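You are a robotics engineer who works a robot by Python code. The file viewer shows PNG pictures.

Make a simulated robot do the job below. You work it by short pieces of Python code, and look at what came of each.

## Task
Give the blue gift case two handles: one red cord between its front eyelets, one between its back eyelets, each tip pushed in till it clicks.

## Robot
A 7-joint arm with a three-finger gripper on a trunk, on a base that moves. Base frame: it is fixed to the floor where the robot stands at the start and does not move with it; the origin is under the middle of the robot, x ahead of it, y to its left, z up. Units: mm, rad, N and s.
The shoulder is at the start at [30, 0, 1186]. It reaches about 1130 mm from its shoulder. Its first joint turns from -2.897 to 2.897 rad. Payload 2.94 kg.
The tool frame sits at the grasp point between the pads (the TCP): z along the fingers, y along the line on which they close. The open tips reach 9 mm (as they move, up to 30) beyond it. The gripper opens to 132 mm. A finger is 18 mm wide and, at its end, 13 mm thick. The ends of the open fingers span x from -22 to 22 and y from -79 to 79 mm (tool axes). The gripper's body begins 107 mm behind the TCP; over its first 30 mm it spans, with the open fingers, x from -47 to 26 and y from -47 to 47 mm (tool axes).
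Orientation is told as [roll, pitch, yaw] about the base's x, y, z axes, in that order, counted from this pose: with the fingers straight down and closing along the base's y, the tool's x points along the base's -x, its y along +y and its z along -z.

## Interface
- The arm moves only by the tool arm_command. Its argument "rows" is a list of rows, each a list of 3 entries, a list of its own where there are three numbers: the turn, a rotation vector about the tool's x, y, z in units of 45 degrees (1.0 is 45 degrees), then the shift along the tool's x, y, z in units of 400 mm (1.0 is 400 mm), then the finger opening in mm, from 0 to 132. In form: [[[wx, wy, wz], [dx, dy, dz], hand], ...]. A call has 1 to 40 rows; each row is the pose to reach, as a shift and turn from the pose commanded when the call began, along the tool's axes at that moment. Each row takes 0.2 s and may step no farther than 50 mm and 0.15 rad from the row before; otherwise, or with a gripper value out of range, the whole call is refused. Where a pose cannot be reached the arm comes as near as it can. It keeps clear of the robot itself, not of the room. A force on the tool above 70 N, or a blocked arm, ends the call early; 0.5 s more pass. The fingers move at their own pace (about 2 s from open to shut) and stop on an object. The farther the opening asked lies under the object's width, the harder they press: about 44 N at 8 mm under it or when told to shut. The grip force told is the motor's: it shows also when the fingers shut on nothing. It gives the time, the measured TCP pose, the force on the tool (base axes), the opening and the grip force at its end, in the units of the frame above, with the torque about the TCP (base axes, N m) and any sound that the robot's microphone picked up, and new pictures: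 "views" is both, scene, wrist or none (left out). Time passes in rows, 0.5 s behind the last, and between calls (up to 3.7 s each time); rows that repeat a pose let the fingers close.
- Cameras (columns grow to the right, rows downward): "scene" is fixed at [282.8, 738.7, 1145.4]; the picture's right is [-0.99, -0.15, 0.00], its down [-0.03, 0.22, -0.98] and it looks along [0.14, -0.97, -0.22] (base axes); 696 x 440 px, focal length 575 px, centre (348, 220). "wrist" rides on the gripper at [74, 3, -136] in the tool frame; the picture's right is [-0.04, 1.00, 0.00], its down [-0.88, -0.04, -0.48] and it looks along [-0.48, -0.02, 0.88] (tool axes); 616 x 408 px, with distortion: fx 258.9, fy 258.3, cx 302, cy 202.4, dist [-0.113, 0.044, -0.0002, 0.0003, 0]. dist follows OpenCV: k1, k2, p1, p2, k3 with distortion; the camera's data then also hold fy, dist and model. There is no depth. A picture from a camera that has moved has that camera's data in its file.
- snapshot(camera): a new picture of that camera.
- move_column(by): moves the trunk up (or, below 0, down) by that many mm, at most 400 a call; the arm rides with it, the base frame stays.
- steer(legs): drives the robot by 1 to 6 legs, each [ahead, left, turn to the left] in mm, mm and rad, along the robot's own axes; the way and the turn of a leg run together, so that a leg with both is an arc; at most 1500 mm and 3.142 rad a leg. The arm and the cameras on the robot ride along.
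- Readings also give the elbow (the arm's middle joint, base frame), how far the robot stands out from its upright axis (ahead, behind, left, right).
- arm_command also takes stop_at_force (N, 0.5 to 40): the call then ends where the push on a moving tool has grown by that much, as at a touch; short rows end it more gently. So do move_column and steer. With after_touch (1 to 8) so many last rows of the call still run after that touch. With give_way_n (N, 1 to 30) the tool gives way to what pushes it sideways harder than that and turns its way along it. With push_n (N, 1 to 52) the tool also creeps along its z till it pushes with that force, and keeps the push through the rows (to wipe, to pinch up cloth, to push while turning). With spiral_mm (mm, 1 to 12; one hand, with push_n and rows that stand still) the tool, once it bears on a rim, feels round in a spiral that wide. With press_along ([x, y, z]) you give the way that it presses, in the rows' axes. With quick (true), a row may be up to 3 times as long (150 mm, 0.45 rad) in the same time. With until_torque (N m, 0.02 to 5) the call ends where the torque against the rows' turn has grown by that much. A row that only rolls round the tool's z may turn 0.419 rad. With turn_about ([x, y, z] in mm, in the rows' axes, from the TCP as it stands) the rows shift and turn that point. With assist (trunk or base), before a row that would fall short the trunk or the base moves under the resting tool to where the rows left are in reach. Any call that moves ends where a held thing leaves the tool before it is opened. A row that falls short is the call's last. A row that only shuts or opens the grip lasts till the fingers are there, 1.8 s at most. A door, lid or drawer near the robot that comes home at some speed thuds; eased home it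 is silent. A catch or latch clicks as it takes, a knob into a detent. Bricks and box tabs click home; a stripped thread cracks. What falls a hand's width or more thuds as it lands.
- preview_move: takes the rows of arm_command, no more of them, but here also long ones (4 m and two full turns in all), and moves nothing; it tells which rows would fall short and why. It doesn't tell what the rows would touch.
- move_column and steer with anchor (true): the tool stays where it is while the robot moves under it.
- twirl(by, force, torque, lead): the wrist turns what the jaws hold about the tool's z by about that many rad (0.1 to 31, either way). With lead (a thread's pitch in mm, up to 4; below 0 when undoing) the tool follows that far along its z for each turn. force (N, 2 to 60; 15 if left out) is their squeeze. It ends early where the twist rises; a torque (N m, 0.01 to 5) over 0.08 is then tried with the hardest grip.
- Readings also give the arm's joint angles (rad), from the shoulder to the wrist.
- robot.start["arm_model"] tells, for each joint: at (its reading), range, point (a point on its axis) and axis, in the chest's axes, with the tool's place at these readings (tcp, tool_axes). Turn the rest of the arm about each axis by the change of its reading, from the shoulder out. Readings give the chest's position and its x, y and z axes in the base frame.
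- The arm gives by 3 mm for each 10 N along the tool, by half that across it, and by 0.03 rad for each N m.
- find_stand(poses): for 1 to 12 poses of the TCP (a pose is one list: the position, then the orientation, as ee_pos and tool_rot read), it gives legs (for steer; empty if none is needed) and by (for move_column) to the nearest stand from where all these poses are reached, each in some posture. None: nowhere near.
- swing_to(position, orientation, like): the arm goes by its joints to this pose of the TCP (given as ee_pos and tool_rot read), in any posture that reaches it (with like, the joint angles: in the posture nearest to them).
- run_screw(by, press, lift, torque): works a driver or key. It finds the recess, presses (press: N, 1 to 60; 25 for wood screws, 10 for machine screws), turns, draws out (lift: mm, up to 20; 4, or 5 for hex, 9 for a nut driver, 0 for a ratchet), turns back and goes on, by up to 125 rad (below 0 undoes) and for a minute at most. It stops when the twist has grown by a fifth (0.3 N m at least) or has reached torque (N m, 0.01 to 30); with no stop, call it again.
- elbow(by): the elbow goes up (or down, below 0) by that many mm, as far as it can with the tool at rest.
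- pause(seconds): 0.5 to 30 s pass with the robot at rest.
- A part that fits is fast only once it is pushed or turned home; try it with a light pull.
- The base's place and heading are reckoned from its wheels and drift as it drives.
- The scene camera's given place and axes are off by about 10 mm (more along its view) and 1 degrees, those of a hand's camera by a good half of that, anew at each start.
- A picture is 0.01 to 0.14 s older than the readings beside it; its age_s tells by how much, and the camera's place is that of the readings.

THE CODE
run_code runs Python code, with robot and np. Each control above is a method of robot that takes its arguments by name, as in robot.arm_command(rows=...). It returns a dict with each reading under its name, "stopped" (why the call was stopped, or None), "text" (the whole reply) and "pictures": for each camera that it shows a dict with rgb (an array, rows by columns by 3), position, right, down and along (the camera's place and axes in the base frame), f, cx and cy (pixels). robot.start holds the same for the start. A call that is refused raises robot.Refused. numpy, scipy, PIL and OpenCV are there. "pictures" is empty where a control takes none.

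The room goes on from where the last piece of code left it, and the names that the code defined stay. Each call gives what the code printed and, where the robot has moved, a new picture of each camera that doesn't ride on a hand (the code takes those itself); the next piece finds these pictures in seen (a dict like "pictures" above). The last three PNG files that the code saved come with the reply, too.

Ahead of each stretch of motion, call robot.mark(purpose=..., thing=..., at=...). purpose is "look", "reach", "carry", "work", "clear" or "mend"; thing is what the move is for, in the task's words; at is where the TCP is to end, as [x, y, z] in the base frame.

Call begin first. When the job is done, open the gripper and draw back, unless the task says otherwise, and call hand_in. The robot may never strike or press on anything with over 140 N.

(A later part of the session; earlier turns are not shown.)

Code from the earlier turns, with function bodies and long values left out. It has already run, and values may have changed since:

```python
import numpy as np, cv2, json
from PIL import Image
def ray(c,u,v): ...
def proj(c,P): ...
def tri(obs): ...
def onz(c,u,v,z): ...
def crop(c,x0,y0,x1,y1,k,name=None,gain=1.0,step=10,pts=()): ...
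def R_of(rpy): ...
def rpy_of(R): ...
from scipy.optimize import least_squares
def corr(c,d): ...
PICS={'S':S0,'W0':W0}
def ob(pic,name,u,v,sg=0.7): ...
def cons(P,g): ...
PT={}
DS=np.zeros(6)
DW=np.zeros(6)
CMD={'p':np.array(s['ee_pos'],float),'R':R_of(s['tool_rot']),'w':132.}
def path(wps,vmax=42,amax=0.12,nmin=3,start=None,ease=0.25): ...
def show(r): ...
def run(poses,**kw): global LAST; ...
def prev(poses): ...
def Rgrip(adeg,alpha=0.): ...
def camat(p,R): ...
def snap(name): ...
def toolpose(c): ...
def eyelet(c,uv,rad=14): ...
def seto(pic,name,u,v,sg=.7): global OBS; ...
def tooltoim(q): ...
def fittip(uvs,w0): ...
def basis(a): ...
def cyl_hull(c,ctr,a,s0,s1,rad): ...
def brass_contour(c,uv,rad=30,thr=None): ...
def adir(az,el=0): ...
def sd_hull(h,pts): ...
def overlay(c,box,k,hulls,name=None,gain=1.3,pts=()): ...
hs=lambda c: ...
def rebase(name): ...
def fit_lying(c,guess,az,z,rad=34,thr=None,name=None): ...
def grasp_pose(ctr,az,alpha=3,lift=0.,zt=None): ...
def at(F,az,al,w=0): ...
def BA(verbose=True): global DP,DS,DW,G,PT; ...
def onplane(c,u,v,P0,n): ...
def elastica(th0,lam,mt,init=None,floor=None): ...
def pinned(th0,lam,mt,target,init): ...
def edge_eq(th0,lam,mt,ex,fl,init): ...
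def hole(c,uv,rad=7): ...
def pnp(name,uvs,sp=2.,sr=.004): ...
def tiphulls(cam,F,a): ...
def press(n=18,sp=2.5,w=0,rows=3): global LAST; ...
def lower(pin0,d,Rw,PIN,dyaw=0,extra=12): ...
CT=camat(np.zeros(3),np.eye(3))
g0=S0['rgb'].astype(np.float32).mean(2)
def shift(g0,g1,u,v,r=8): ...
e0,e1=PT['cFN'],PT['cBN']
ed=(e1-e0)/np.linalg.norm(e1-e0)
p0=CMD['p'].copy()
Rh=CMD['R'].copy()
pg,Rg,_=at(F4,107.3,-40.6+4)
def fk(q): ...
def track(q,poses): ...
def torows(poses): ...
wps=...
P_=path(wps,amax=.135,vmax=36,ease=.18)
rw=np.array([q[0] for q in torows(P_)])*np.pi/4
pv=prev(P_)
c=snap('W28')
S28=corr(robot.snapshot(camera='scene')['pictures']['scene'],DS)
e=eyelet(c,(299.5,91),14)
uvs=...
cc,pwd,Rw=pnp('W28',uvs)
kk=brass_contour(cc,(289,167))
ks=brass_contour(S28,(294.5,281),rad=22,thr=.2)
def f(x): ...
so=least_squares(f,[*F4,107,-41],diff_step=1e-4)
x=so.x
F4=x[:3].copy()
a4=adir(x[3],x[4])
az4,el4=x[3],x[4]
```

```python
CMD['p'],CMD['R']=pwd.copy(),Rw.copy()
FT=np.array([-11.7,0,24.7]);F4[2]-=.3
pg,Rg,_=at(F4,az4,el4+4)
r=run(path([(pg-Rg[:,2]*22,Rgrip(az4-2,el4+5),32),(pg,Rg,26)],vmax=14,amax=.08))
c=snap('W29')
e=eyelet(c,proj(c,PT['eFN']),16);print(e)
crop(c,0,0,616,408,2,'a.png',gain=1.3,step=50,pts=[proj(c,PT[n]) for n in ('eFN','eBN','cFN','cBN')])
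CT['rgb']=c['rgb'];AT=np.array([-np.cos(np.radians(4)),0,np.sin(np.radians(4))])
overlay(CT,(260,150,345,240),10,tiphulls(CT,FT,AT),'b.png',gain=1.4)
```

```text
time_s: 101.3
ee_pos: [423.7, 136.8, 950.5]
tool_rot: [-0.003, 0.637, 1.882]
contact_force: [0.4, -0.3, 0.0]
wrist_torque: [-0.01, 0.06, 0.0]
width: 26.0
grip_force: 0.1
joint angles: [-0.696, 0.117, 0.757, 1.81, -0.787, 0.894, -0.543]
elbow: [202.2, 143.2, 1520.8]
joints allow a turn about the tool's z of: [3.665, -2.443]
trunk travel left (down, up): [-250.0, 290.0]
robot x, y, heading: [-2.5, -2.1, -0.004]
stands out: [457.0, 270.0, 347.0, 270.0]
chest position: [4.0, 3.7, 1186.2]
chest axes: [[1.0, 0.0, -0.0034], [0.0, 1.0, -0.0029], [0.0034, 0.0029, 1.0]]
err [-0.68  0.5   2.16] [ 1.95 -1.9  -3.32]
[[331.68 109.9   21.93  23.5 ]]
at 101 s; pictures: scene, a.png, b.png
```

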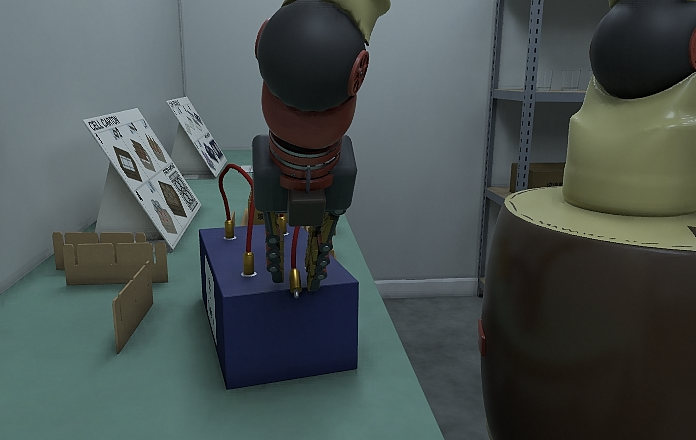

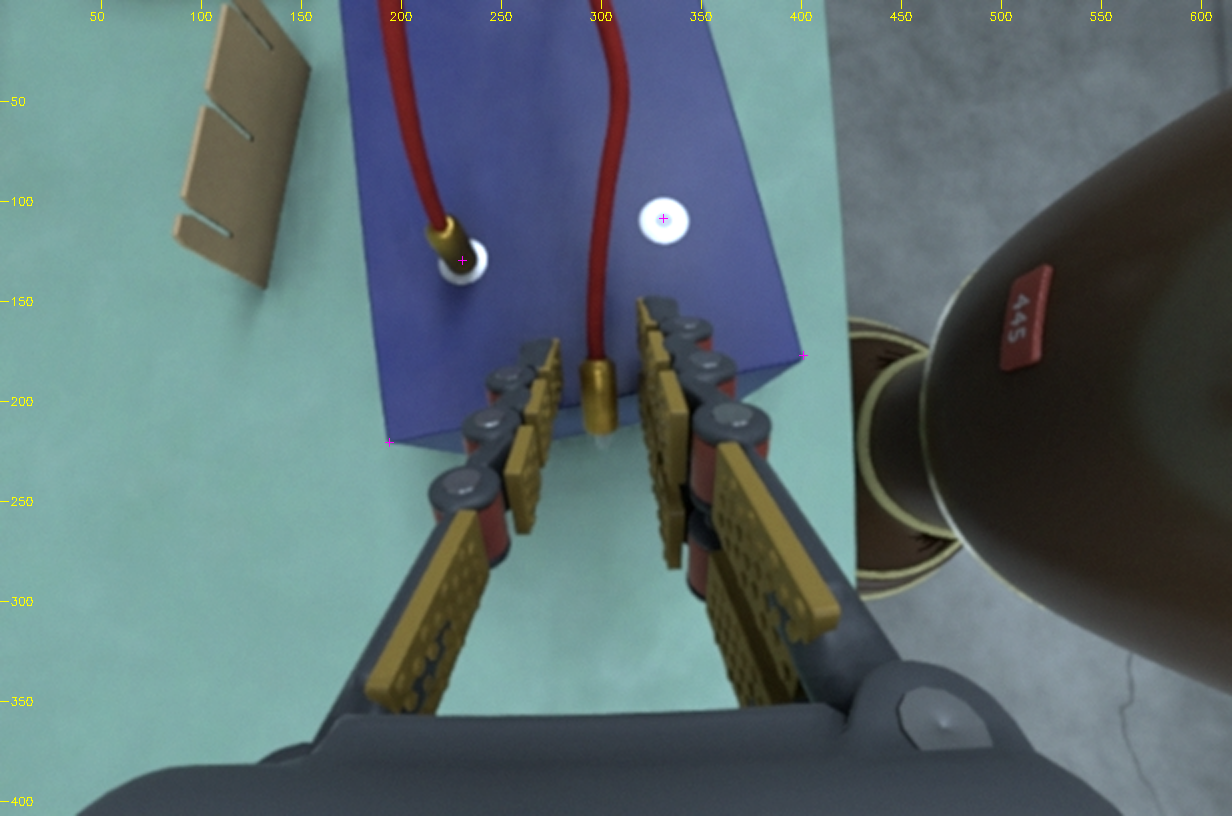

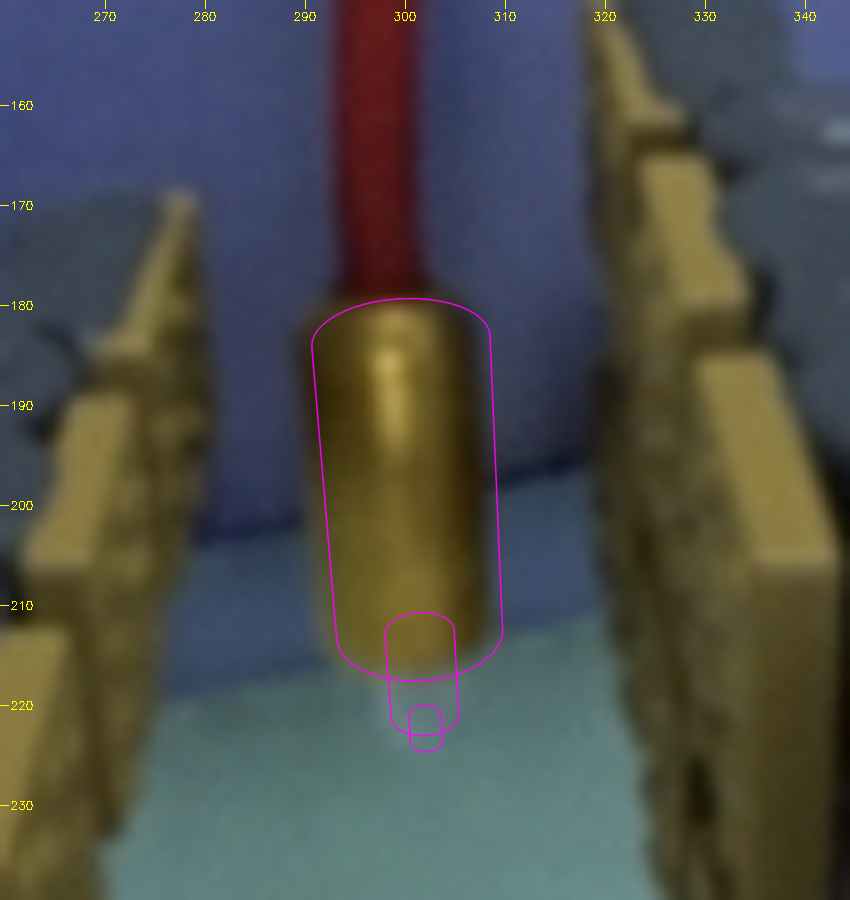

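```python
uvs={'eFN':np.array([331.6,109.6,.4]),'eBN':np.array([231.3,129.8,.6]),'cFN':np.array([401,178.3,1.]),'cBN':np.array([193.3,220.5,1.])}
cc,pwd,Rw=pnp('W29',uvs);ft=Rw.T@(F4-pwd);print('F in tool',ft,Rw.T@a4)
CMD['p'],CMD['R']=pwd.copy(),Rw.copy()
dz=np.clip(ft[2]-24.7,-1,1.5)
p=pwd+Rw@[0.3-0.45*dz,-0.6,dz]
r=run([(p,Rw,20),(p,Rw,0),(p,Rw,0)])
c=snap('W30');CT['rgb']=c['rgb']
overlay(CT,(260,150,345,240),10,tiphulls(CT,FT,AT),'b.png',gain=1.5)
```

```text
pnp d [-0.2  -0.24 -0.  ] [ 0.74  0.37 -3.42] res [-0.21 -0.17 -0.54  0.11  0.32 -0.21  1.06  0.37] tool at [423.18 136.99 948.87] read [422.94 137.26 948.81]
F in tool [-11.25  -0.99  25.71] [-1.   -0.    0.07]
time_s: 102.7
ee_pos: [424.9, 136.9, 946.8]
tool_rot: [-0.002, 0.637, 1.882]
contact_force: [-0.4, 0.4, 0.2]
mean force: [0.03, -0.27, 0.03]
wrist_torque: [0.01, 0.01, -0.04]
width: 12.8
grip_force: 43.7
joint angles: [-0.695, 0.122, 0.757, 1.806, -0.789, 0.894, -0.543]
elbow: [203.3, 143.2, 1517.5]
joints allow a turn about the tool's z of: [3.665, -2.443]
trunk travel left (down, up): [-250.0, 290.0]
robot x, y, heading: [-2.5, -2.1, -0.004]
stands out: [455.0, 270.0, 347.0, 270.0]
chest position: [3.9, 3.6, 1186.2]
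chest axes: [[1.0, 0.0, -0.0033], [0.0, 1.0, -0.0029], [0.0033, 0.0029, 1.0]]
err [ 1.    0.18 -1.17] [ 4.59 -2.56 -2.32]
at 103 s; pictures: scene, b.png
```

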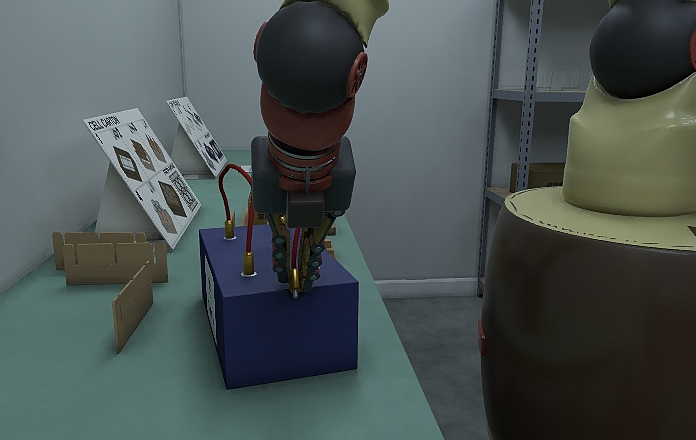

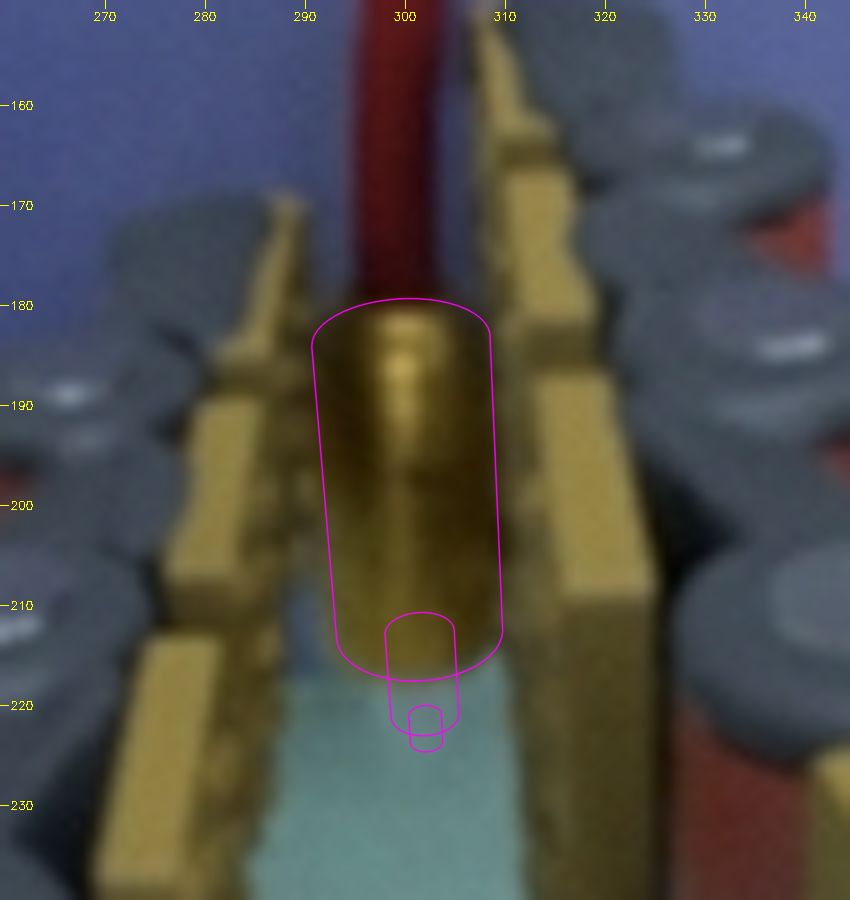

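```python
FT=np.array([-12.1,-0.3,24.7]);E4=PT['eFN'].copy()
Fnow=CMD['p']+CMD['R']@FT
robot.mark(purpose='carry',thing='front red cord, left tip to the front left eyelet',at=at((E4[0],E4[1],925),110,-85)[0].tolist())
wps=[at(Fnow+[0,-2,22],108,-44),at((423,88,962),109,-69),at((E4[0],E4[1]-1,E4[2]+22+13),110,-85)]
P_=path(wps,vmax=16,amax=.09,ease=.25);pv=prev(P_);assert 'every row' in pv['text']
r=run(P_)
c=snap('W31')
crop(c,0,0,616,408,2,'a.png',gain=1.3,step=50,pts=[proj(c,PT[n]) for n in ('eFN','eBN','eFF','eBF','cFN','cBN','cFF','cBF')])
CT['rgb']=c['rgb']
overlay(CT,(265,165,340,255),10,tiphulls(CT,FT,AT),'b.png',gain=1.4)
```

```text
every row is in reach
time_s: 105.5
ee_pos: [413.8, 77.1, 962.9]
tool_rot: [-0.074, 1.479, 1.852]
contact_force: [-0.6, -0.7, 0.3]
wrist_torque: [0.03, 0.01, 0.01]
width: 12.8
grip_force: 44.2
joint angles: [-0.843, 0.485, 0.869, 1.639, -1.075, 1.548, -0.119]
elbow: [251.0, 250.5, 1392.9]
joints allow a turn about the tool's z of: [3.316, -2.967]
trunk travel left (down, up): [-250.0, 290.0]
robot x, y, heading: [-2.5, -2.1, -0.004]
stands out: [442.0, 270.0, 383.0, 270.0]
chest position: [3.4, 3.1, 1184.9]
chest axes: [[1.0, 0.0, -0.0036], [0.0, 1.0, -0.0036], [0.0036, 0.0036, 1.0]]
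err [ 0.75 -0.39  0.57] [ 6.35 -4.89  5.84]
at 106 s; pictures: scene, a.png, b.png
```

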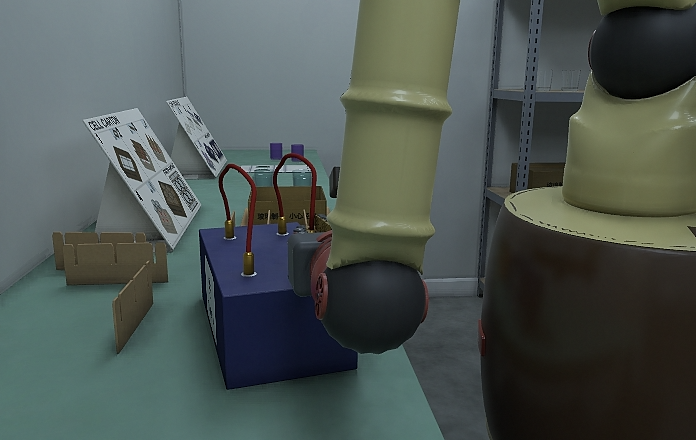

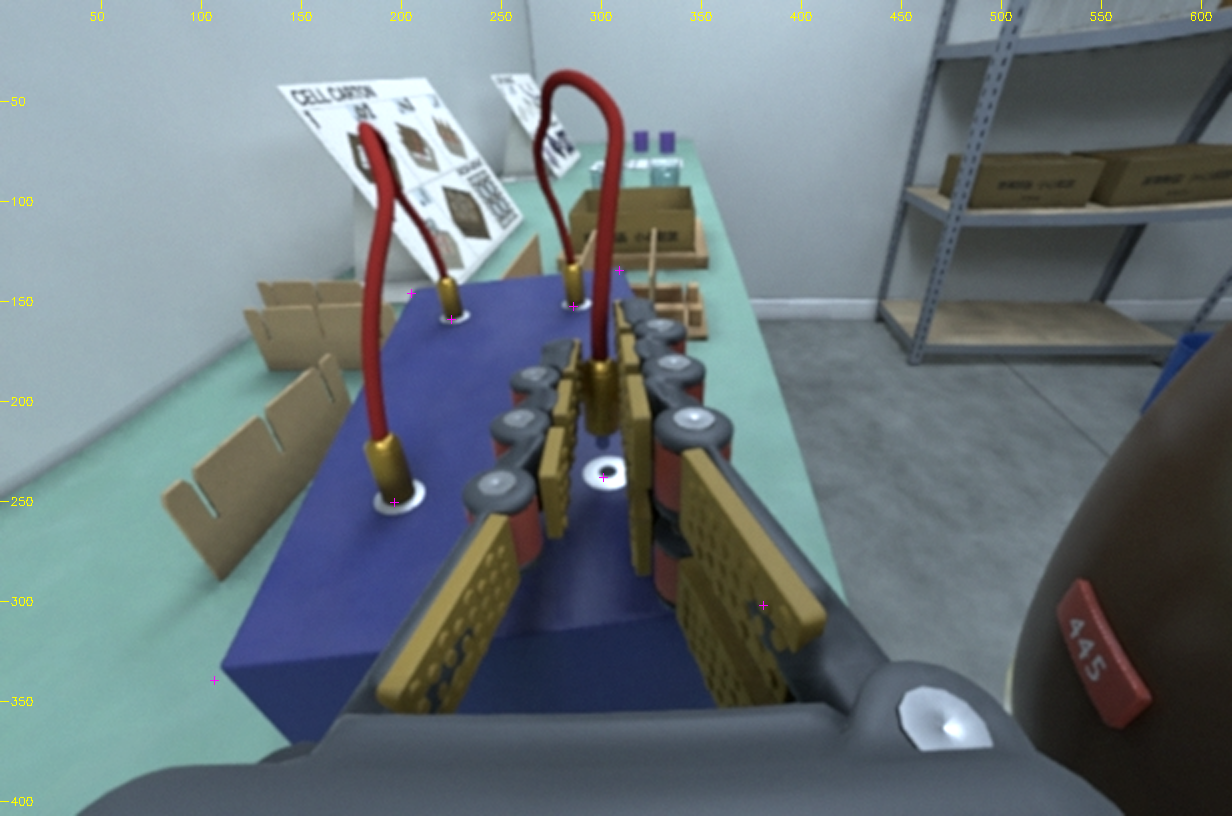

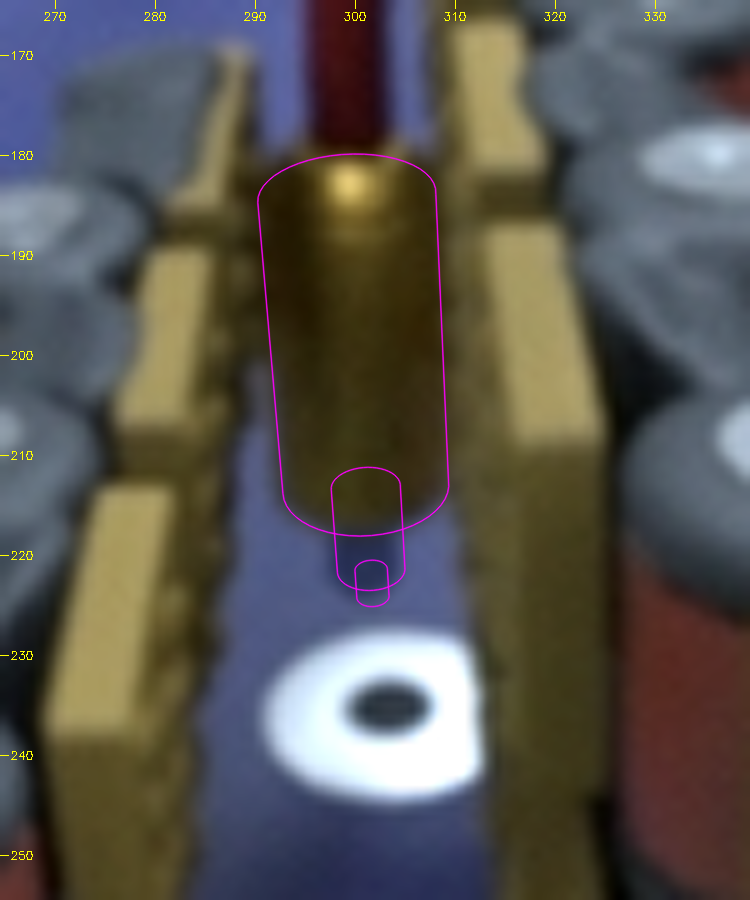

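```python
uvs={'eFN':hole(c,(303.3,235))[0],'eBN':np.array([199.5,247.3,.8]),'eBF':np.array([226.5,157.5,.7]),'eFF':np.array([287.3,151.5,.7]),'cBN':np.array([110,332.5,1.]),'cBF':np.array([207,144.5,1.2]),'cFF':np.array([310.5,133.5,1.2])}
cc,pwd,Rw=pnp('W31',uvs,sp=3)
CMD['p'],CMD['R']=pwd.copy(),Rw.copy()
PIN=np.array([-34.0,-0.6,26.2]);pin0=pwd+Rw@PIN;d=E4-pin0;print('d',d,'tool',Rw.T@d)
assert np.linalg.norm(d[:2])<6 and -17<d[2]<-8
robot.mark(purpose='work',thing='push the front cord\'s left tip into the front left eyelet',at=(pwd+d+[0,0,-10]).tolist())
r=run(lower(pin0,d,Rw,PIN),stop_at_force=5)
c=snap('W32')
crop(c,265,165,340,255,10,'b.png',gain=1.4)
```

```text
pnp d [-1.76  2.33 -1.42] [ 0.47  0.46 -3.06] res [-0.45 -0.46 -0.42 -0.12  0.79  0.21  0.7  -0.26  0.59  1.37 -0.21  0.   -0.25  0.2 ] tool at [413.43  78.53 960.45] read [412.61  75.64 961.48]
d [ -0.67  -0.59 -11.17] tool [-11.1    0.86   1.3 ]
time_s: 108.3
ee_pos: [413.5, 75.8, 946.5]
tool_rot: [-0.02, 1.478, 1.902]
contact_force: [-0.5, -0.7, -3.0]
wrist_torque: [0.09, 0.03, -0.02]
width: 12.8
grip_force: 44.3
joint angles: [-0.841, 0.52, 0.876, 1.614, -1.075, 1.538, -0.108]
elbow: [256.6, 256.7, 1379.3]
joints allow a turn about the tool's z of: [3.316, -2.967]
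trunk travel left (down, up): [-250.0, 290.0]
robot x, y, heading: [-2.5, -2.1, -0.004]
stands out: [441.0, 270.0, 382.0, 270.0]
chest position: [3.4, 3.1, 1184.9]
chest axes: [[1.0, 0.0, -0.0036], [0.0, 1.0, -0.0036], [0.0036, 0.0036, 1.0]]
stopped in row 11: the force on the tool changed by as much as was asked; the commanded pose now lies on the row's line, as far along as the tool got
err [ 0.74 -2.13  7.72] [ 4.72  2.81 -0.33]
at 108 s; pictures: scene, b.png
```

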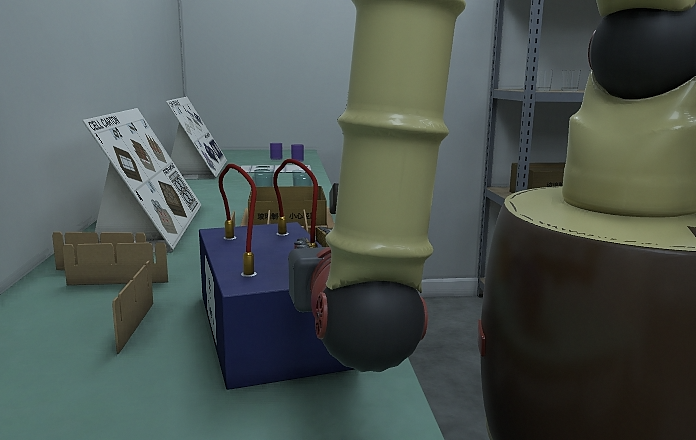

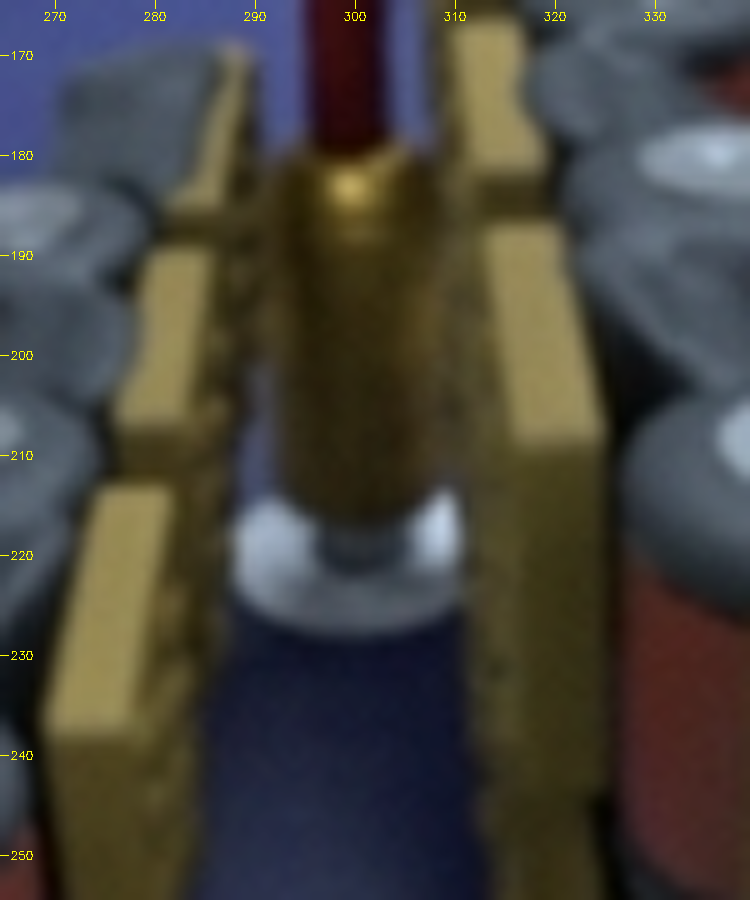

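```python
rebase('W32');p0=CMD['p'].copy();Rh=CMD['R'].copy()
r=run([(p0+[0,0,-1.3*i],Rh,0) for i in range(1,14)],stop_at_force=21)
c=snap('W33')
crop(c,265,165,340,255,10,'b.png',gain=1.4)
```

```text
time_s: 111.2
ee_pos: [413.9, 76.9, 940.8]
tool_rot: [0.012, 1.493, 1.933]
contact_force: [-0.7, -0.6, 2.0]
wrist_torque: [-0.09, 0.01, -0.02]
width: 12.8
grip_force: 44.2
joint angles: [-0.841, 0.548, 0.876, 1.595, -1.073, 1.548, -0.105]
elbow: [258.7, 253.8, 1366.2]
joints allow a turn about the tool's z of: [3.316, -2.967]
trunk travel left (down, up): [-250.0, 290.0]
robot x, y, heading: [-2.5, -2.1, -0.004]
stands out: [441.0, 270.0, 384.0, 270.0]
chest position: [3.9, 3.3, 1183.9]
chest axes: [[1.0, 0.0, -0.003], [0.0, 1.0, -0.0035], [0.003, 0.0035, 1.0]]
heard: snap
stopped in row 12: the force on the tool changed by as much as was asked; the commanded pose now lies on the row's line, as far along as the tool got
err [ 0.59  0.4  12.19] [-12.47  -2.97   0.14]
at 111 s; pictures: scene, b.png
```

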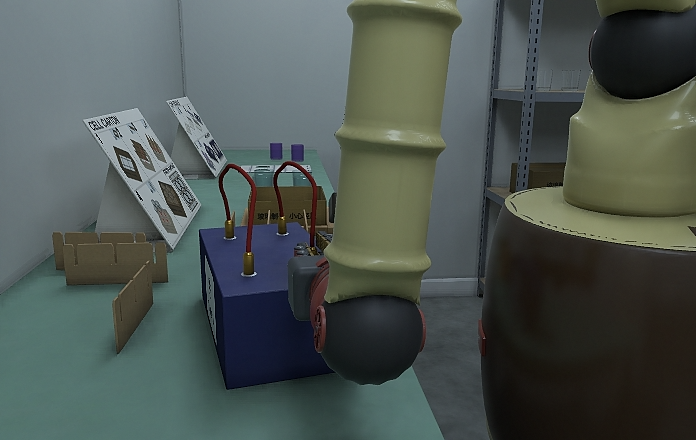

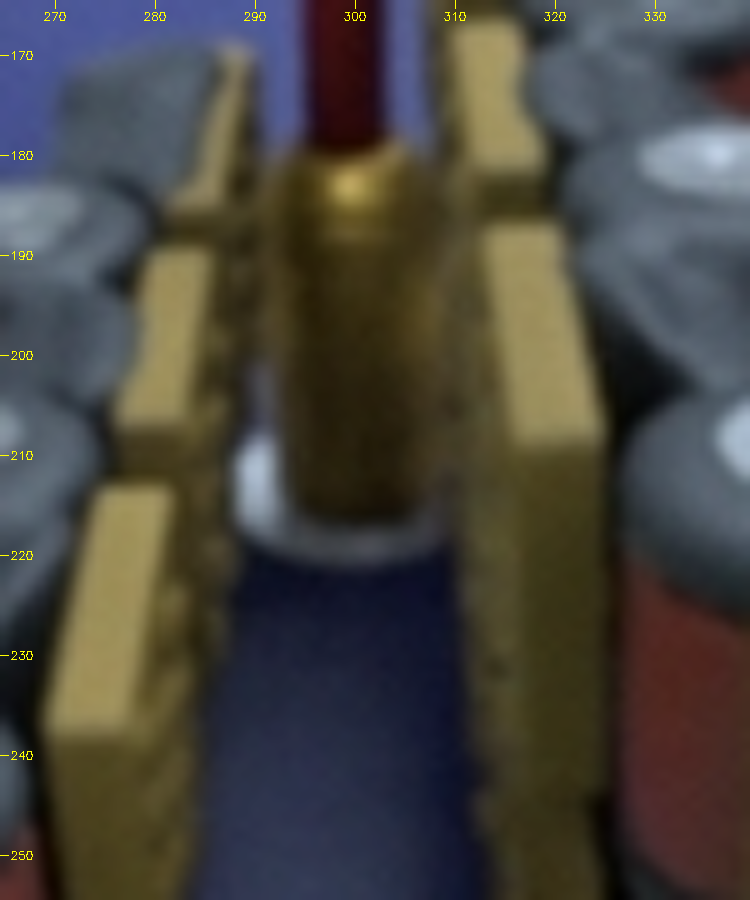

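```python
rebase('W33');p0=CMD['p'].copy();Rh=CMD['R'].copy()
r=run([(p0+[0,0,.6*i],Rh,0) for i in range(1,8)],stop_at_force=5.5)
c=snap('W34');print(toolpose(PICS['W34'])[0]-p0)
Image.fromarray(np.hstack([crop(corr(PICS['W33'],DW),175,180,315,245,5,gain=1.4),crop(c,175,180,315,245,5,gain=1.4)])).save('a.png')
```

```text
time_s: 112.6
ee_pos: [414.0, 76.6, 941.2]
tool_rot: [0.015, 1.481, 1.935]
contact_force: [-0.4, 1.3, -3.0]
wrist_torque: [0.06, 0.09, 0.0]
width: 12.8
grip_force: 44.1
joint angles: [-0.841, 0.539, 0.876, 1.602, -1.073, 1.539, -0.106]
elbow: [256.7, 253.8, 1370.7]
joints allow a turn about the tool's z of: [3.316, -2.967]
trunk travel left (down, up): [-250.0, 290.0]
robot x, y, heading: [-2.5, -2.1, -0.004]
stands out: [441.0, 270.0, 383.0, 270.0]
chest position: [5.2, 4.0, 1184.8]
chest axes: [[1.0, 0.0, -0.0035], [0.0, 1.0, -0.0038], [0.0035, 0.0038, 1.0]]
stopped in row 5: the force on the tool changed by as much as was asked; the commanded pose now lies on the row's line, as far along as the tool got
err [ 0.42  0.35 -1.92] [13.05  3.16  3.91]
[-0.9  -0.62  0.87]
at 113 s; pictures: scene, a.png
```

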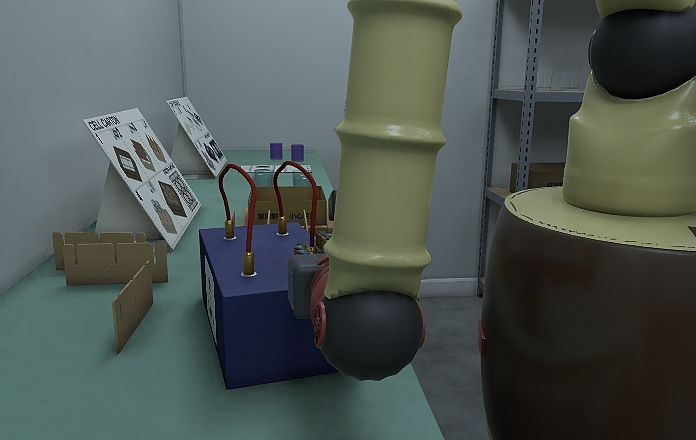

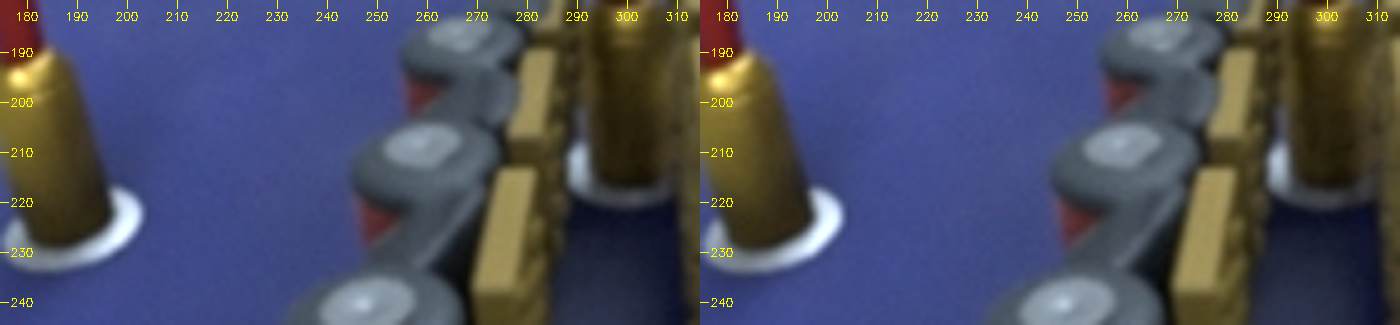

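```python
rebase('W34');p0=CMD['p'].copy();Rh=CMD['R'].copy()
robot.mark(purpose='clear',thing='blue gift case with both handles',at=[400,185,1100])
st=(p0,Rh,32)
P_=[st]+path([(p0-Rh[:,2]*36+[0,0,16],Rgrip(110,-82),40),((400,185,1100),Rgrip(105,-55),132)],start=st,vmax=30,amax=.1)
pv=prev(P_);assert 'every row' in pv['text']
r=run(P_)
c=snap('W35');S35=corr(robot.snapshot(camera='scene')['pictures']['scene'],DS)
crop(c,0,0,616,408,2,'a.png',gain=1.3,step=50)
crop(S35,185,140,375,310,6,'b.png',gain=1.5)
g1=S35['rgb'].astype(np.float32).mean(2)
print({n:shift(g0,g1,*uv) for n,uv in dict(cBF=(198,229),cBN=(223,297),bot2=(227,389),bot1=(357,368),d1=(114,300),d1b=(117,353),d2=(66,284),d3=(55,233),rack=(327,243),card=(172,248)).items()})
```

```text
every row is in reach
time_s: 115.7
ee_pos: [399.7, 184.8, 1098.9]
tool_rot: [-0.01, 0.952, 1.832]
contact_force: [0.2, 0.8, -1.1]
wrist_torque: [0.01, 0.01, -0.01]
width: 131.9
grip_force: 0.0
joint angles: [-0.906, 0.099, 0.621, 1.726, -0.728, 1.429, -0.539]
elbow: [154.1, 161.3, 1549.1]
joints allow a turn about the tool's z of: [3.665, -2.443]
trunk travel left (down, up): [-250.0, 290.0]
robot x, y, heading: [-2.5, -2.1, -0.004]
stands out: [479.0, 270.0, 452.0, 270.0]
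chest position: [2.6, 3.3, 1185.8]
chest axes: [[1.0, 0.0, -0.003], [0.0, 1.0, -0.0036], [0.003, 0.0036, 1.0]]
err [-0.3 -0.2 -1.1] [ 9.15 -3.52  7.57]
{'cBF': (0.8, 0.0, 0.96), 'cBN': (0.0, 0.0, 0.98), 'bot2': (-0.2, 0.0, 0.99), 'bot1': (-0.2, 0.2, 0.99), 'd1': (0.0, 0.0, 0.96), 'd1b': (0.0, 0.0, 1.0), 'd2': (0.0, 0.0, 1.0), 'd3': (0.0, 0.0, 0.99), 'rack': (0.0, 0.0, 0.99), 'card': (0.0, 0.0, 1.0)}
at 116 s; pictures: scene, a.png, b.png
```

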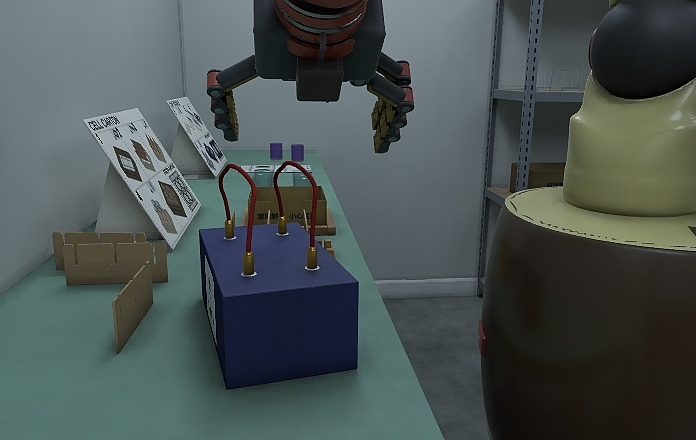

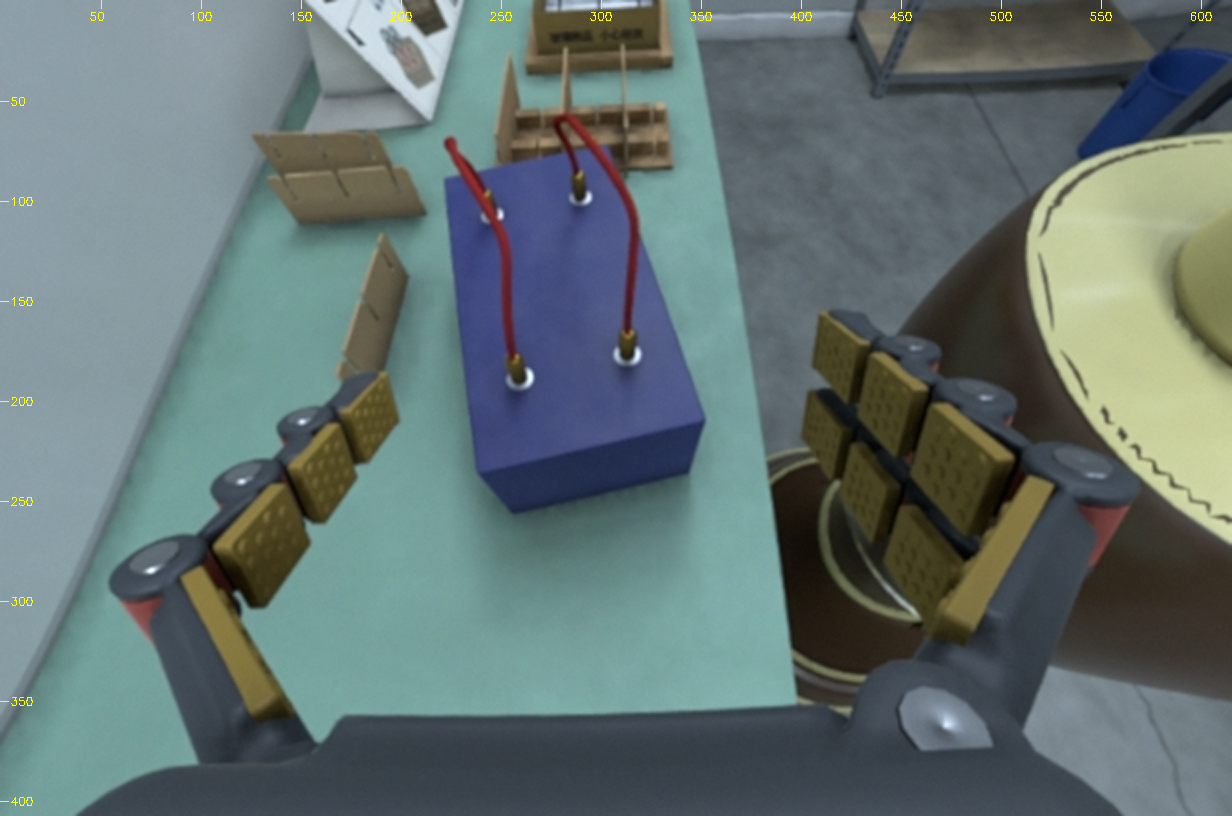

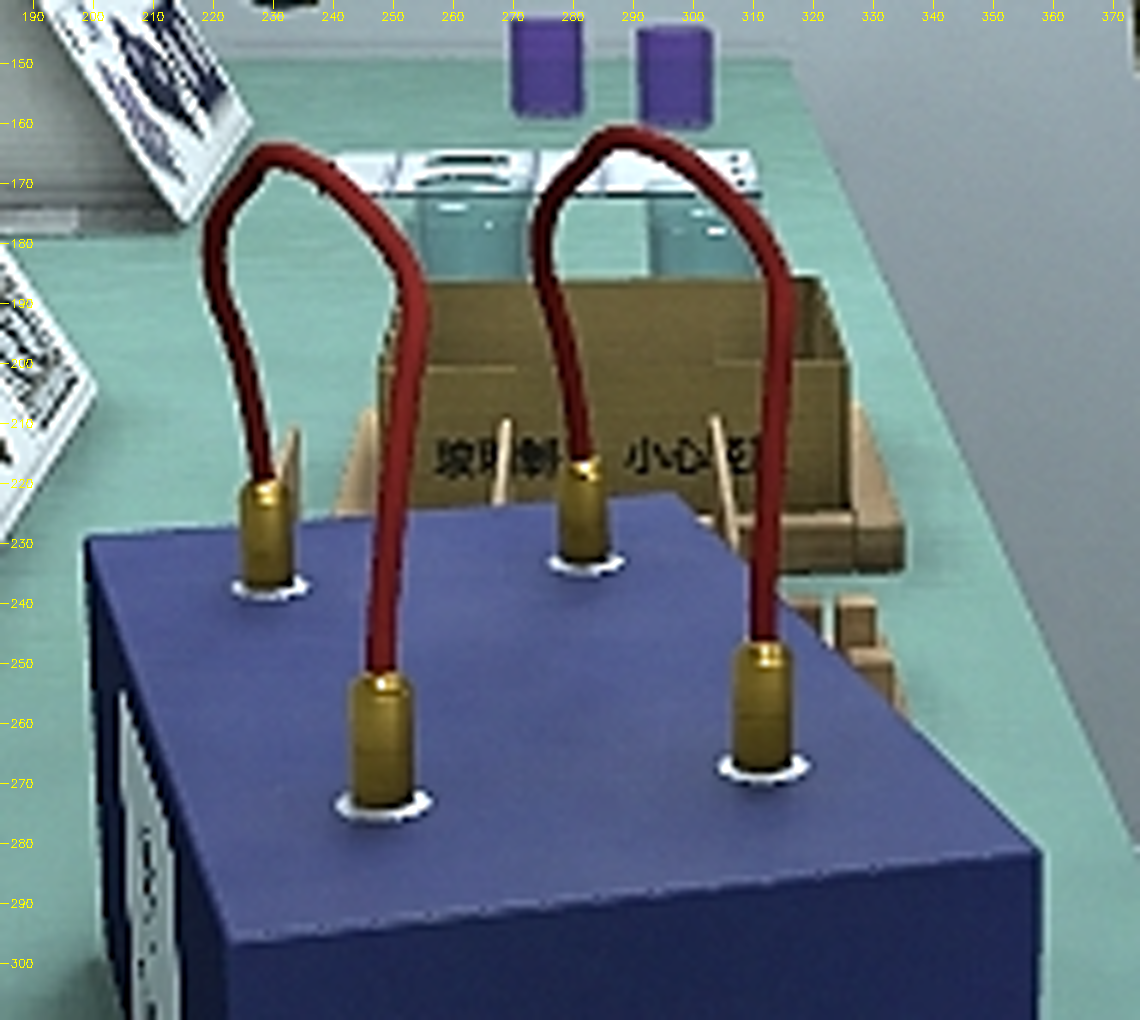

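Request:
hand_in()

```text
Handed in.
```

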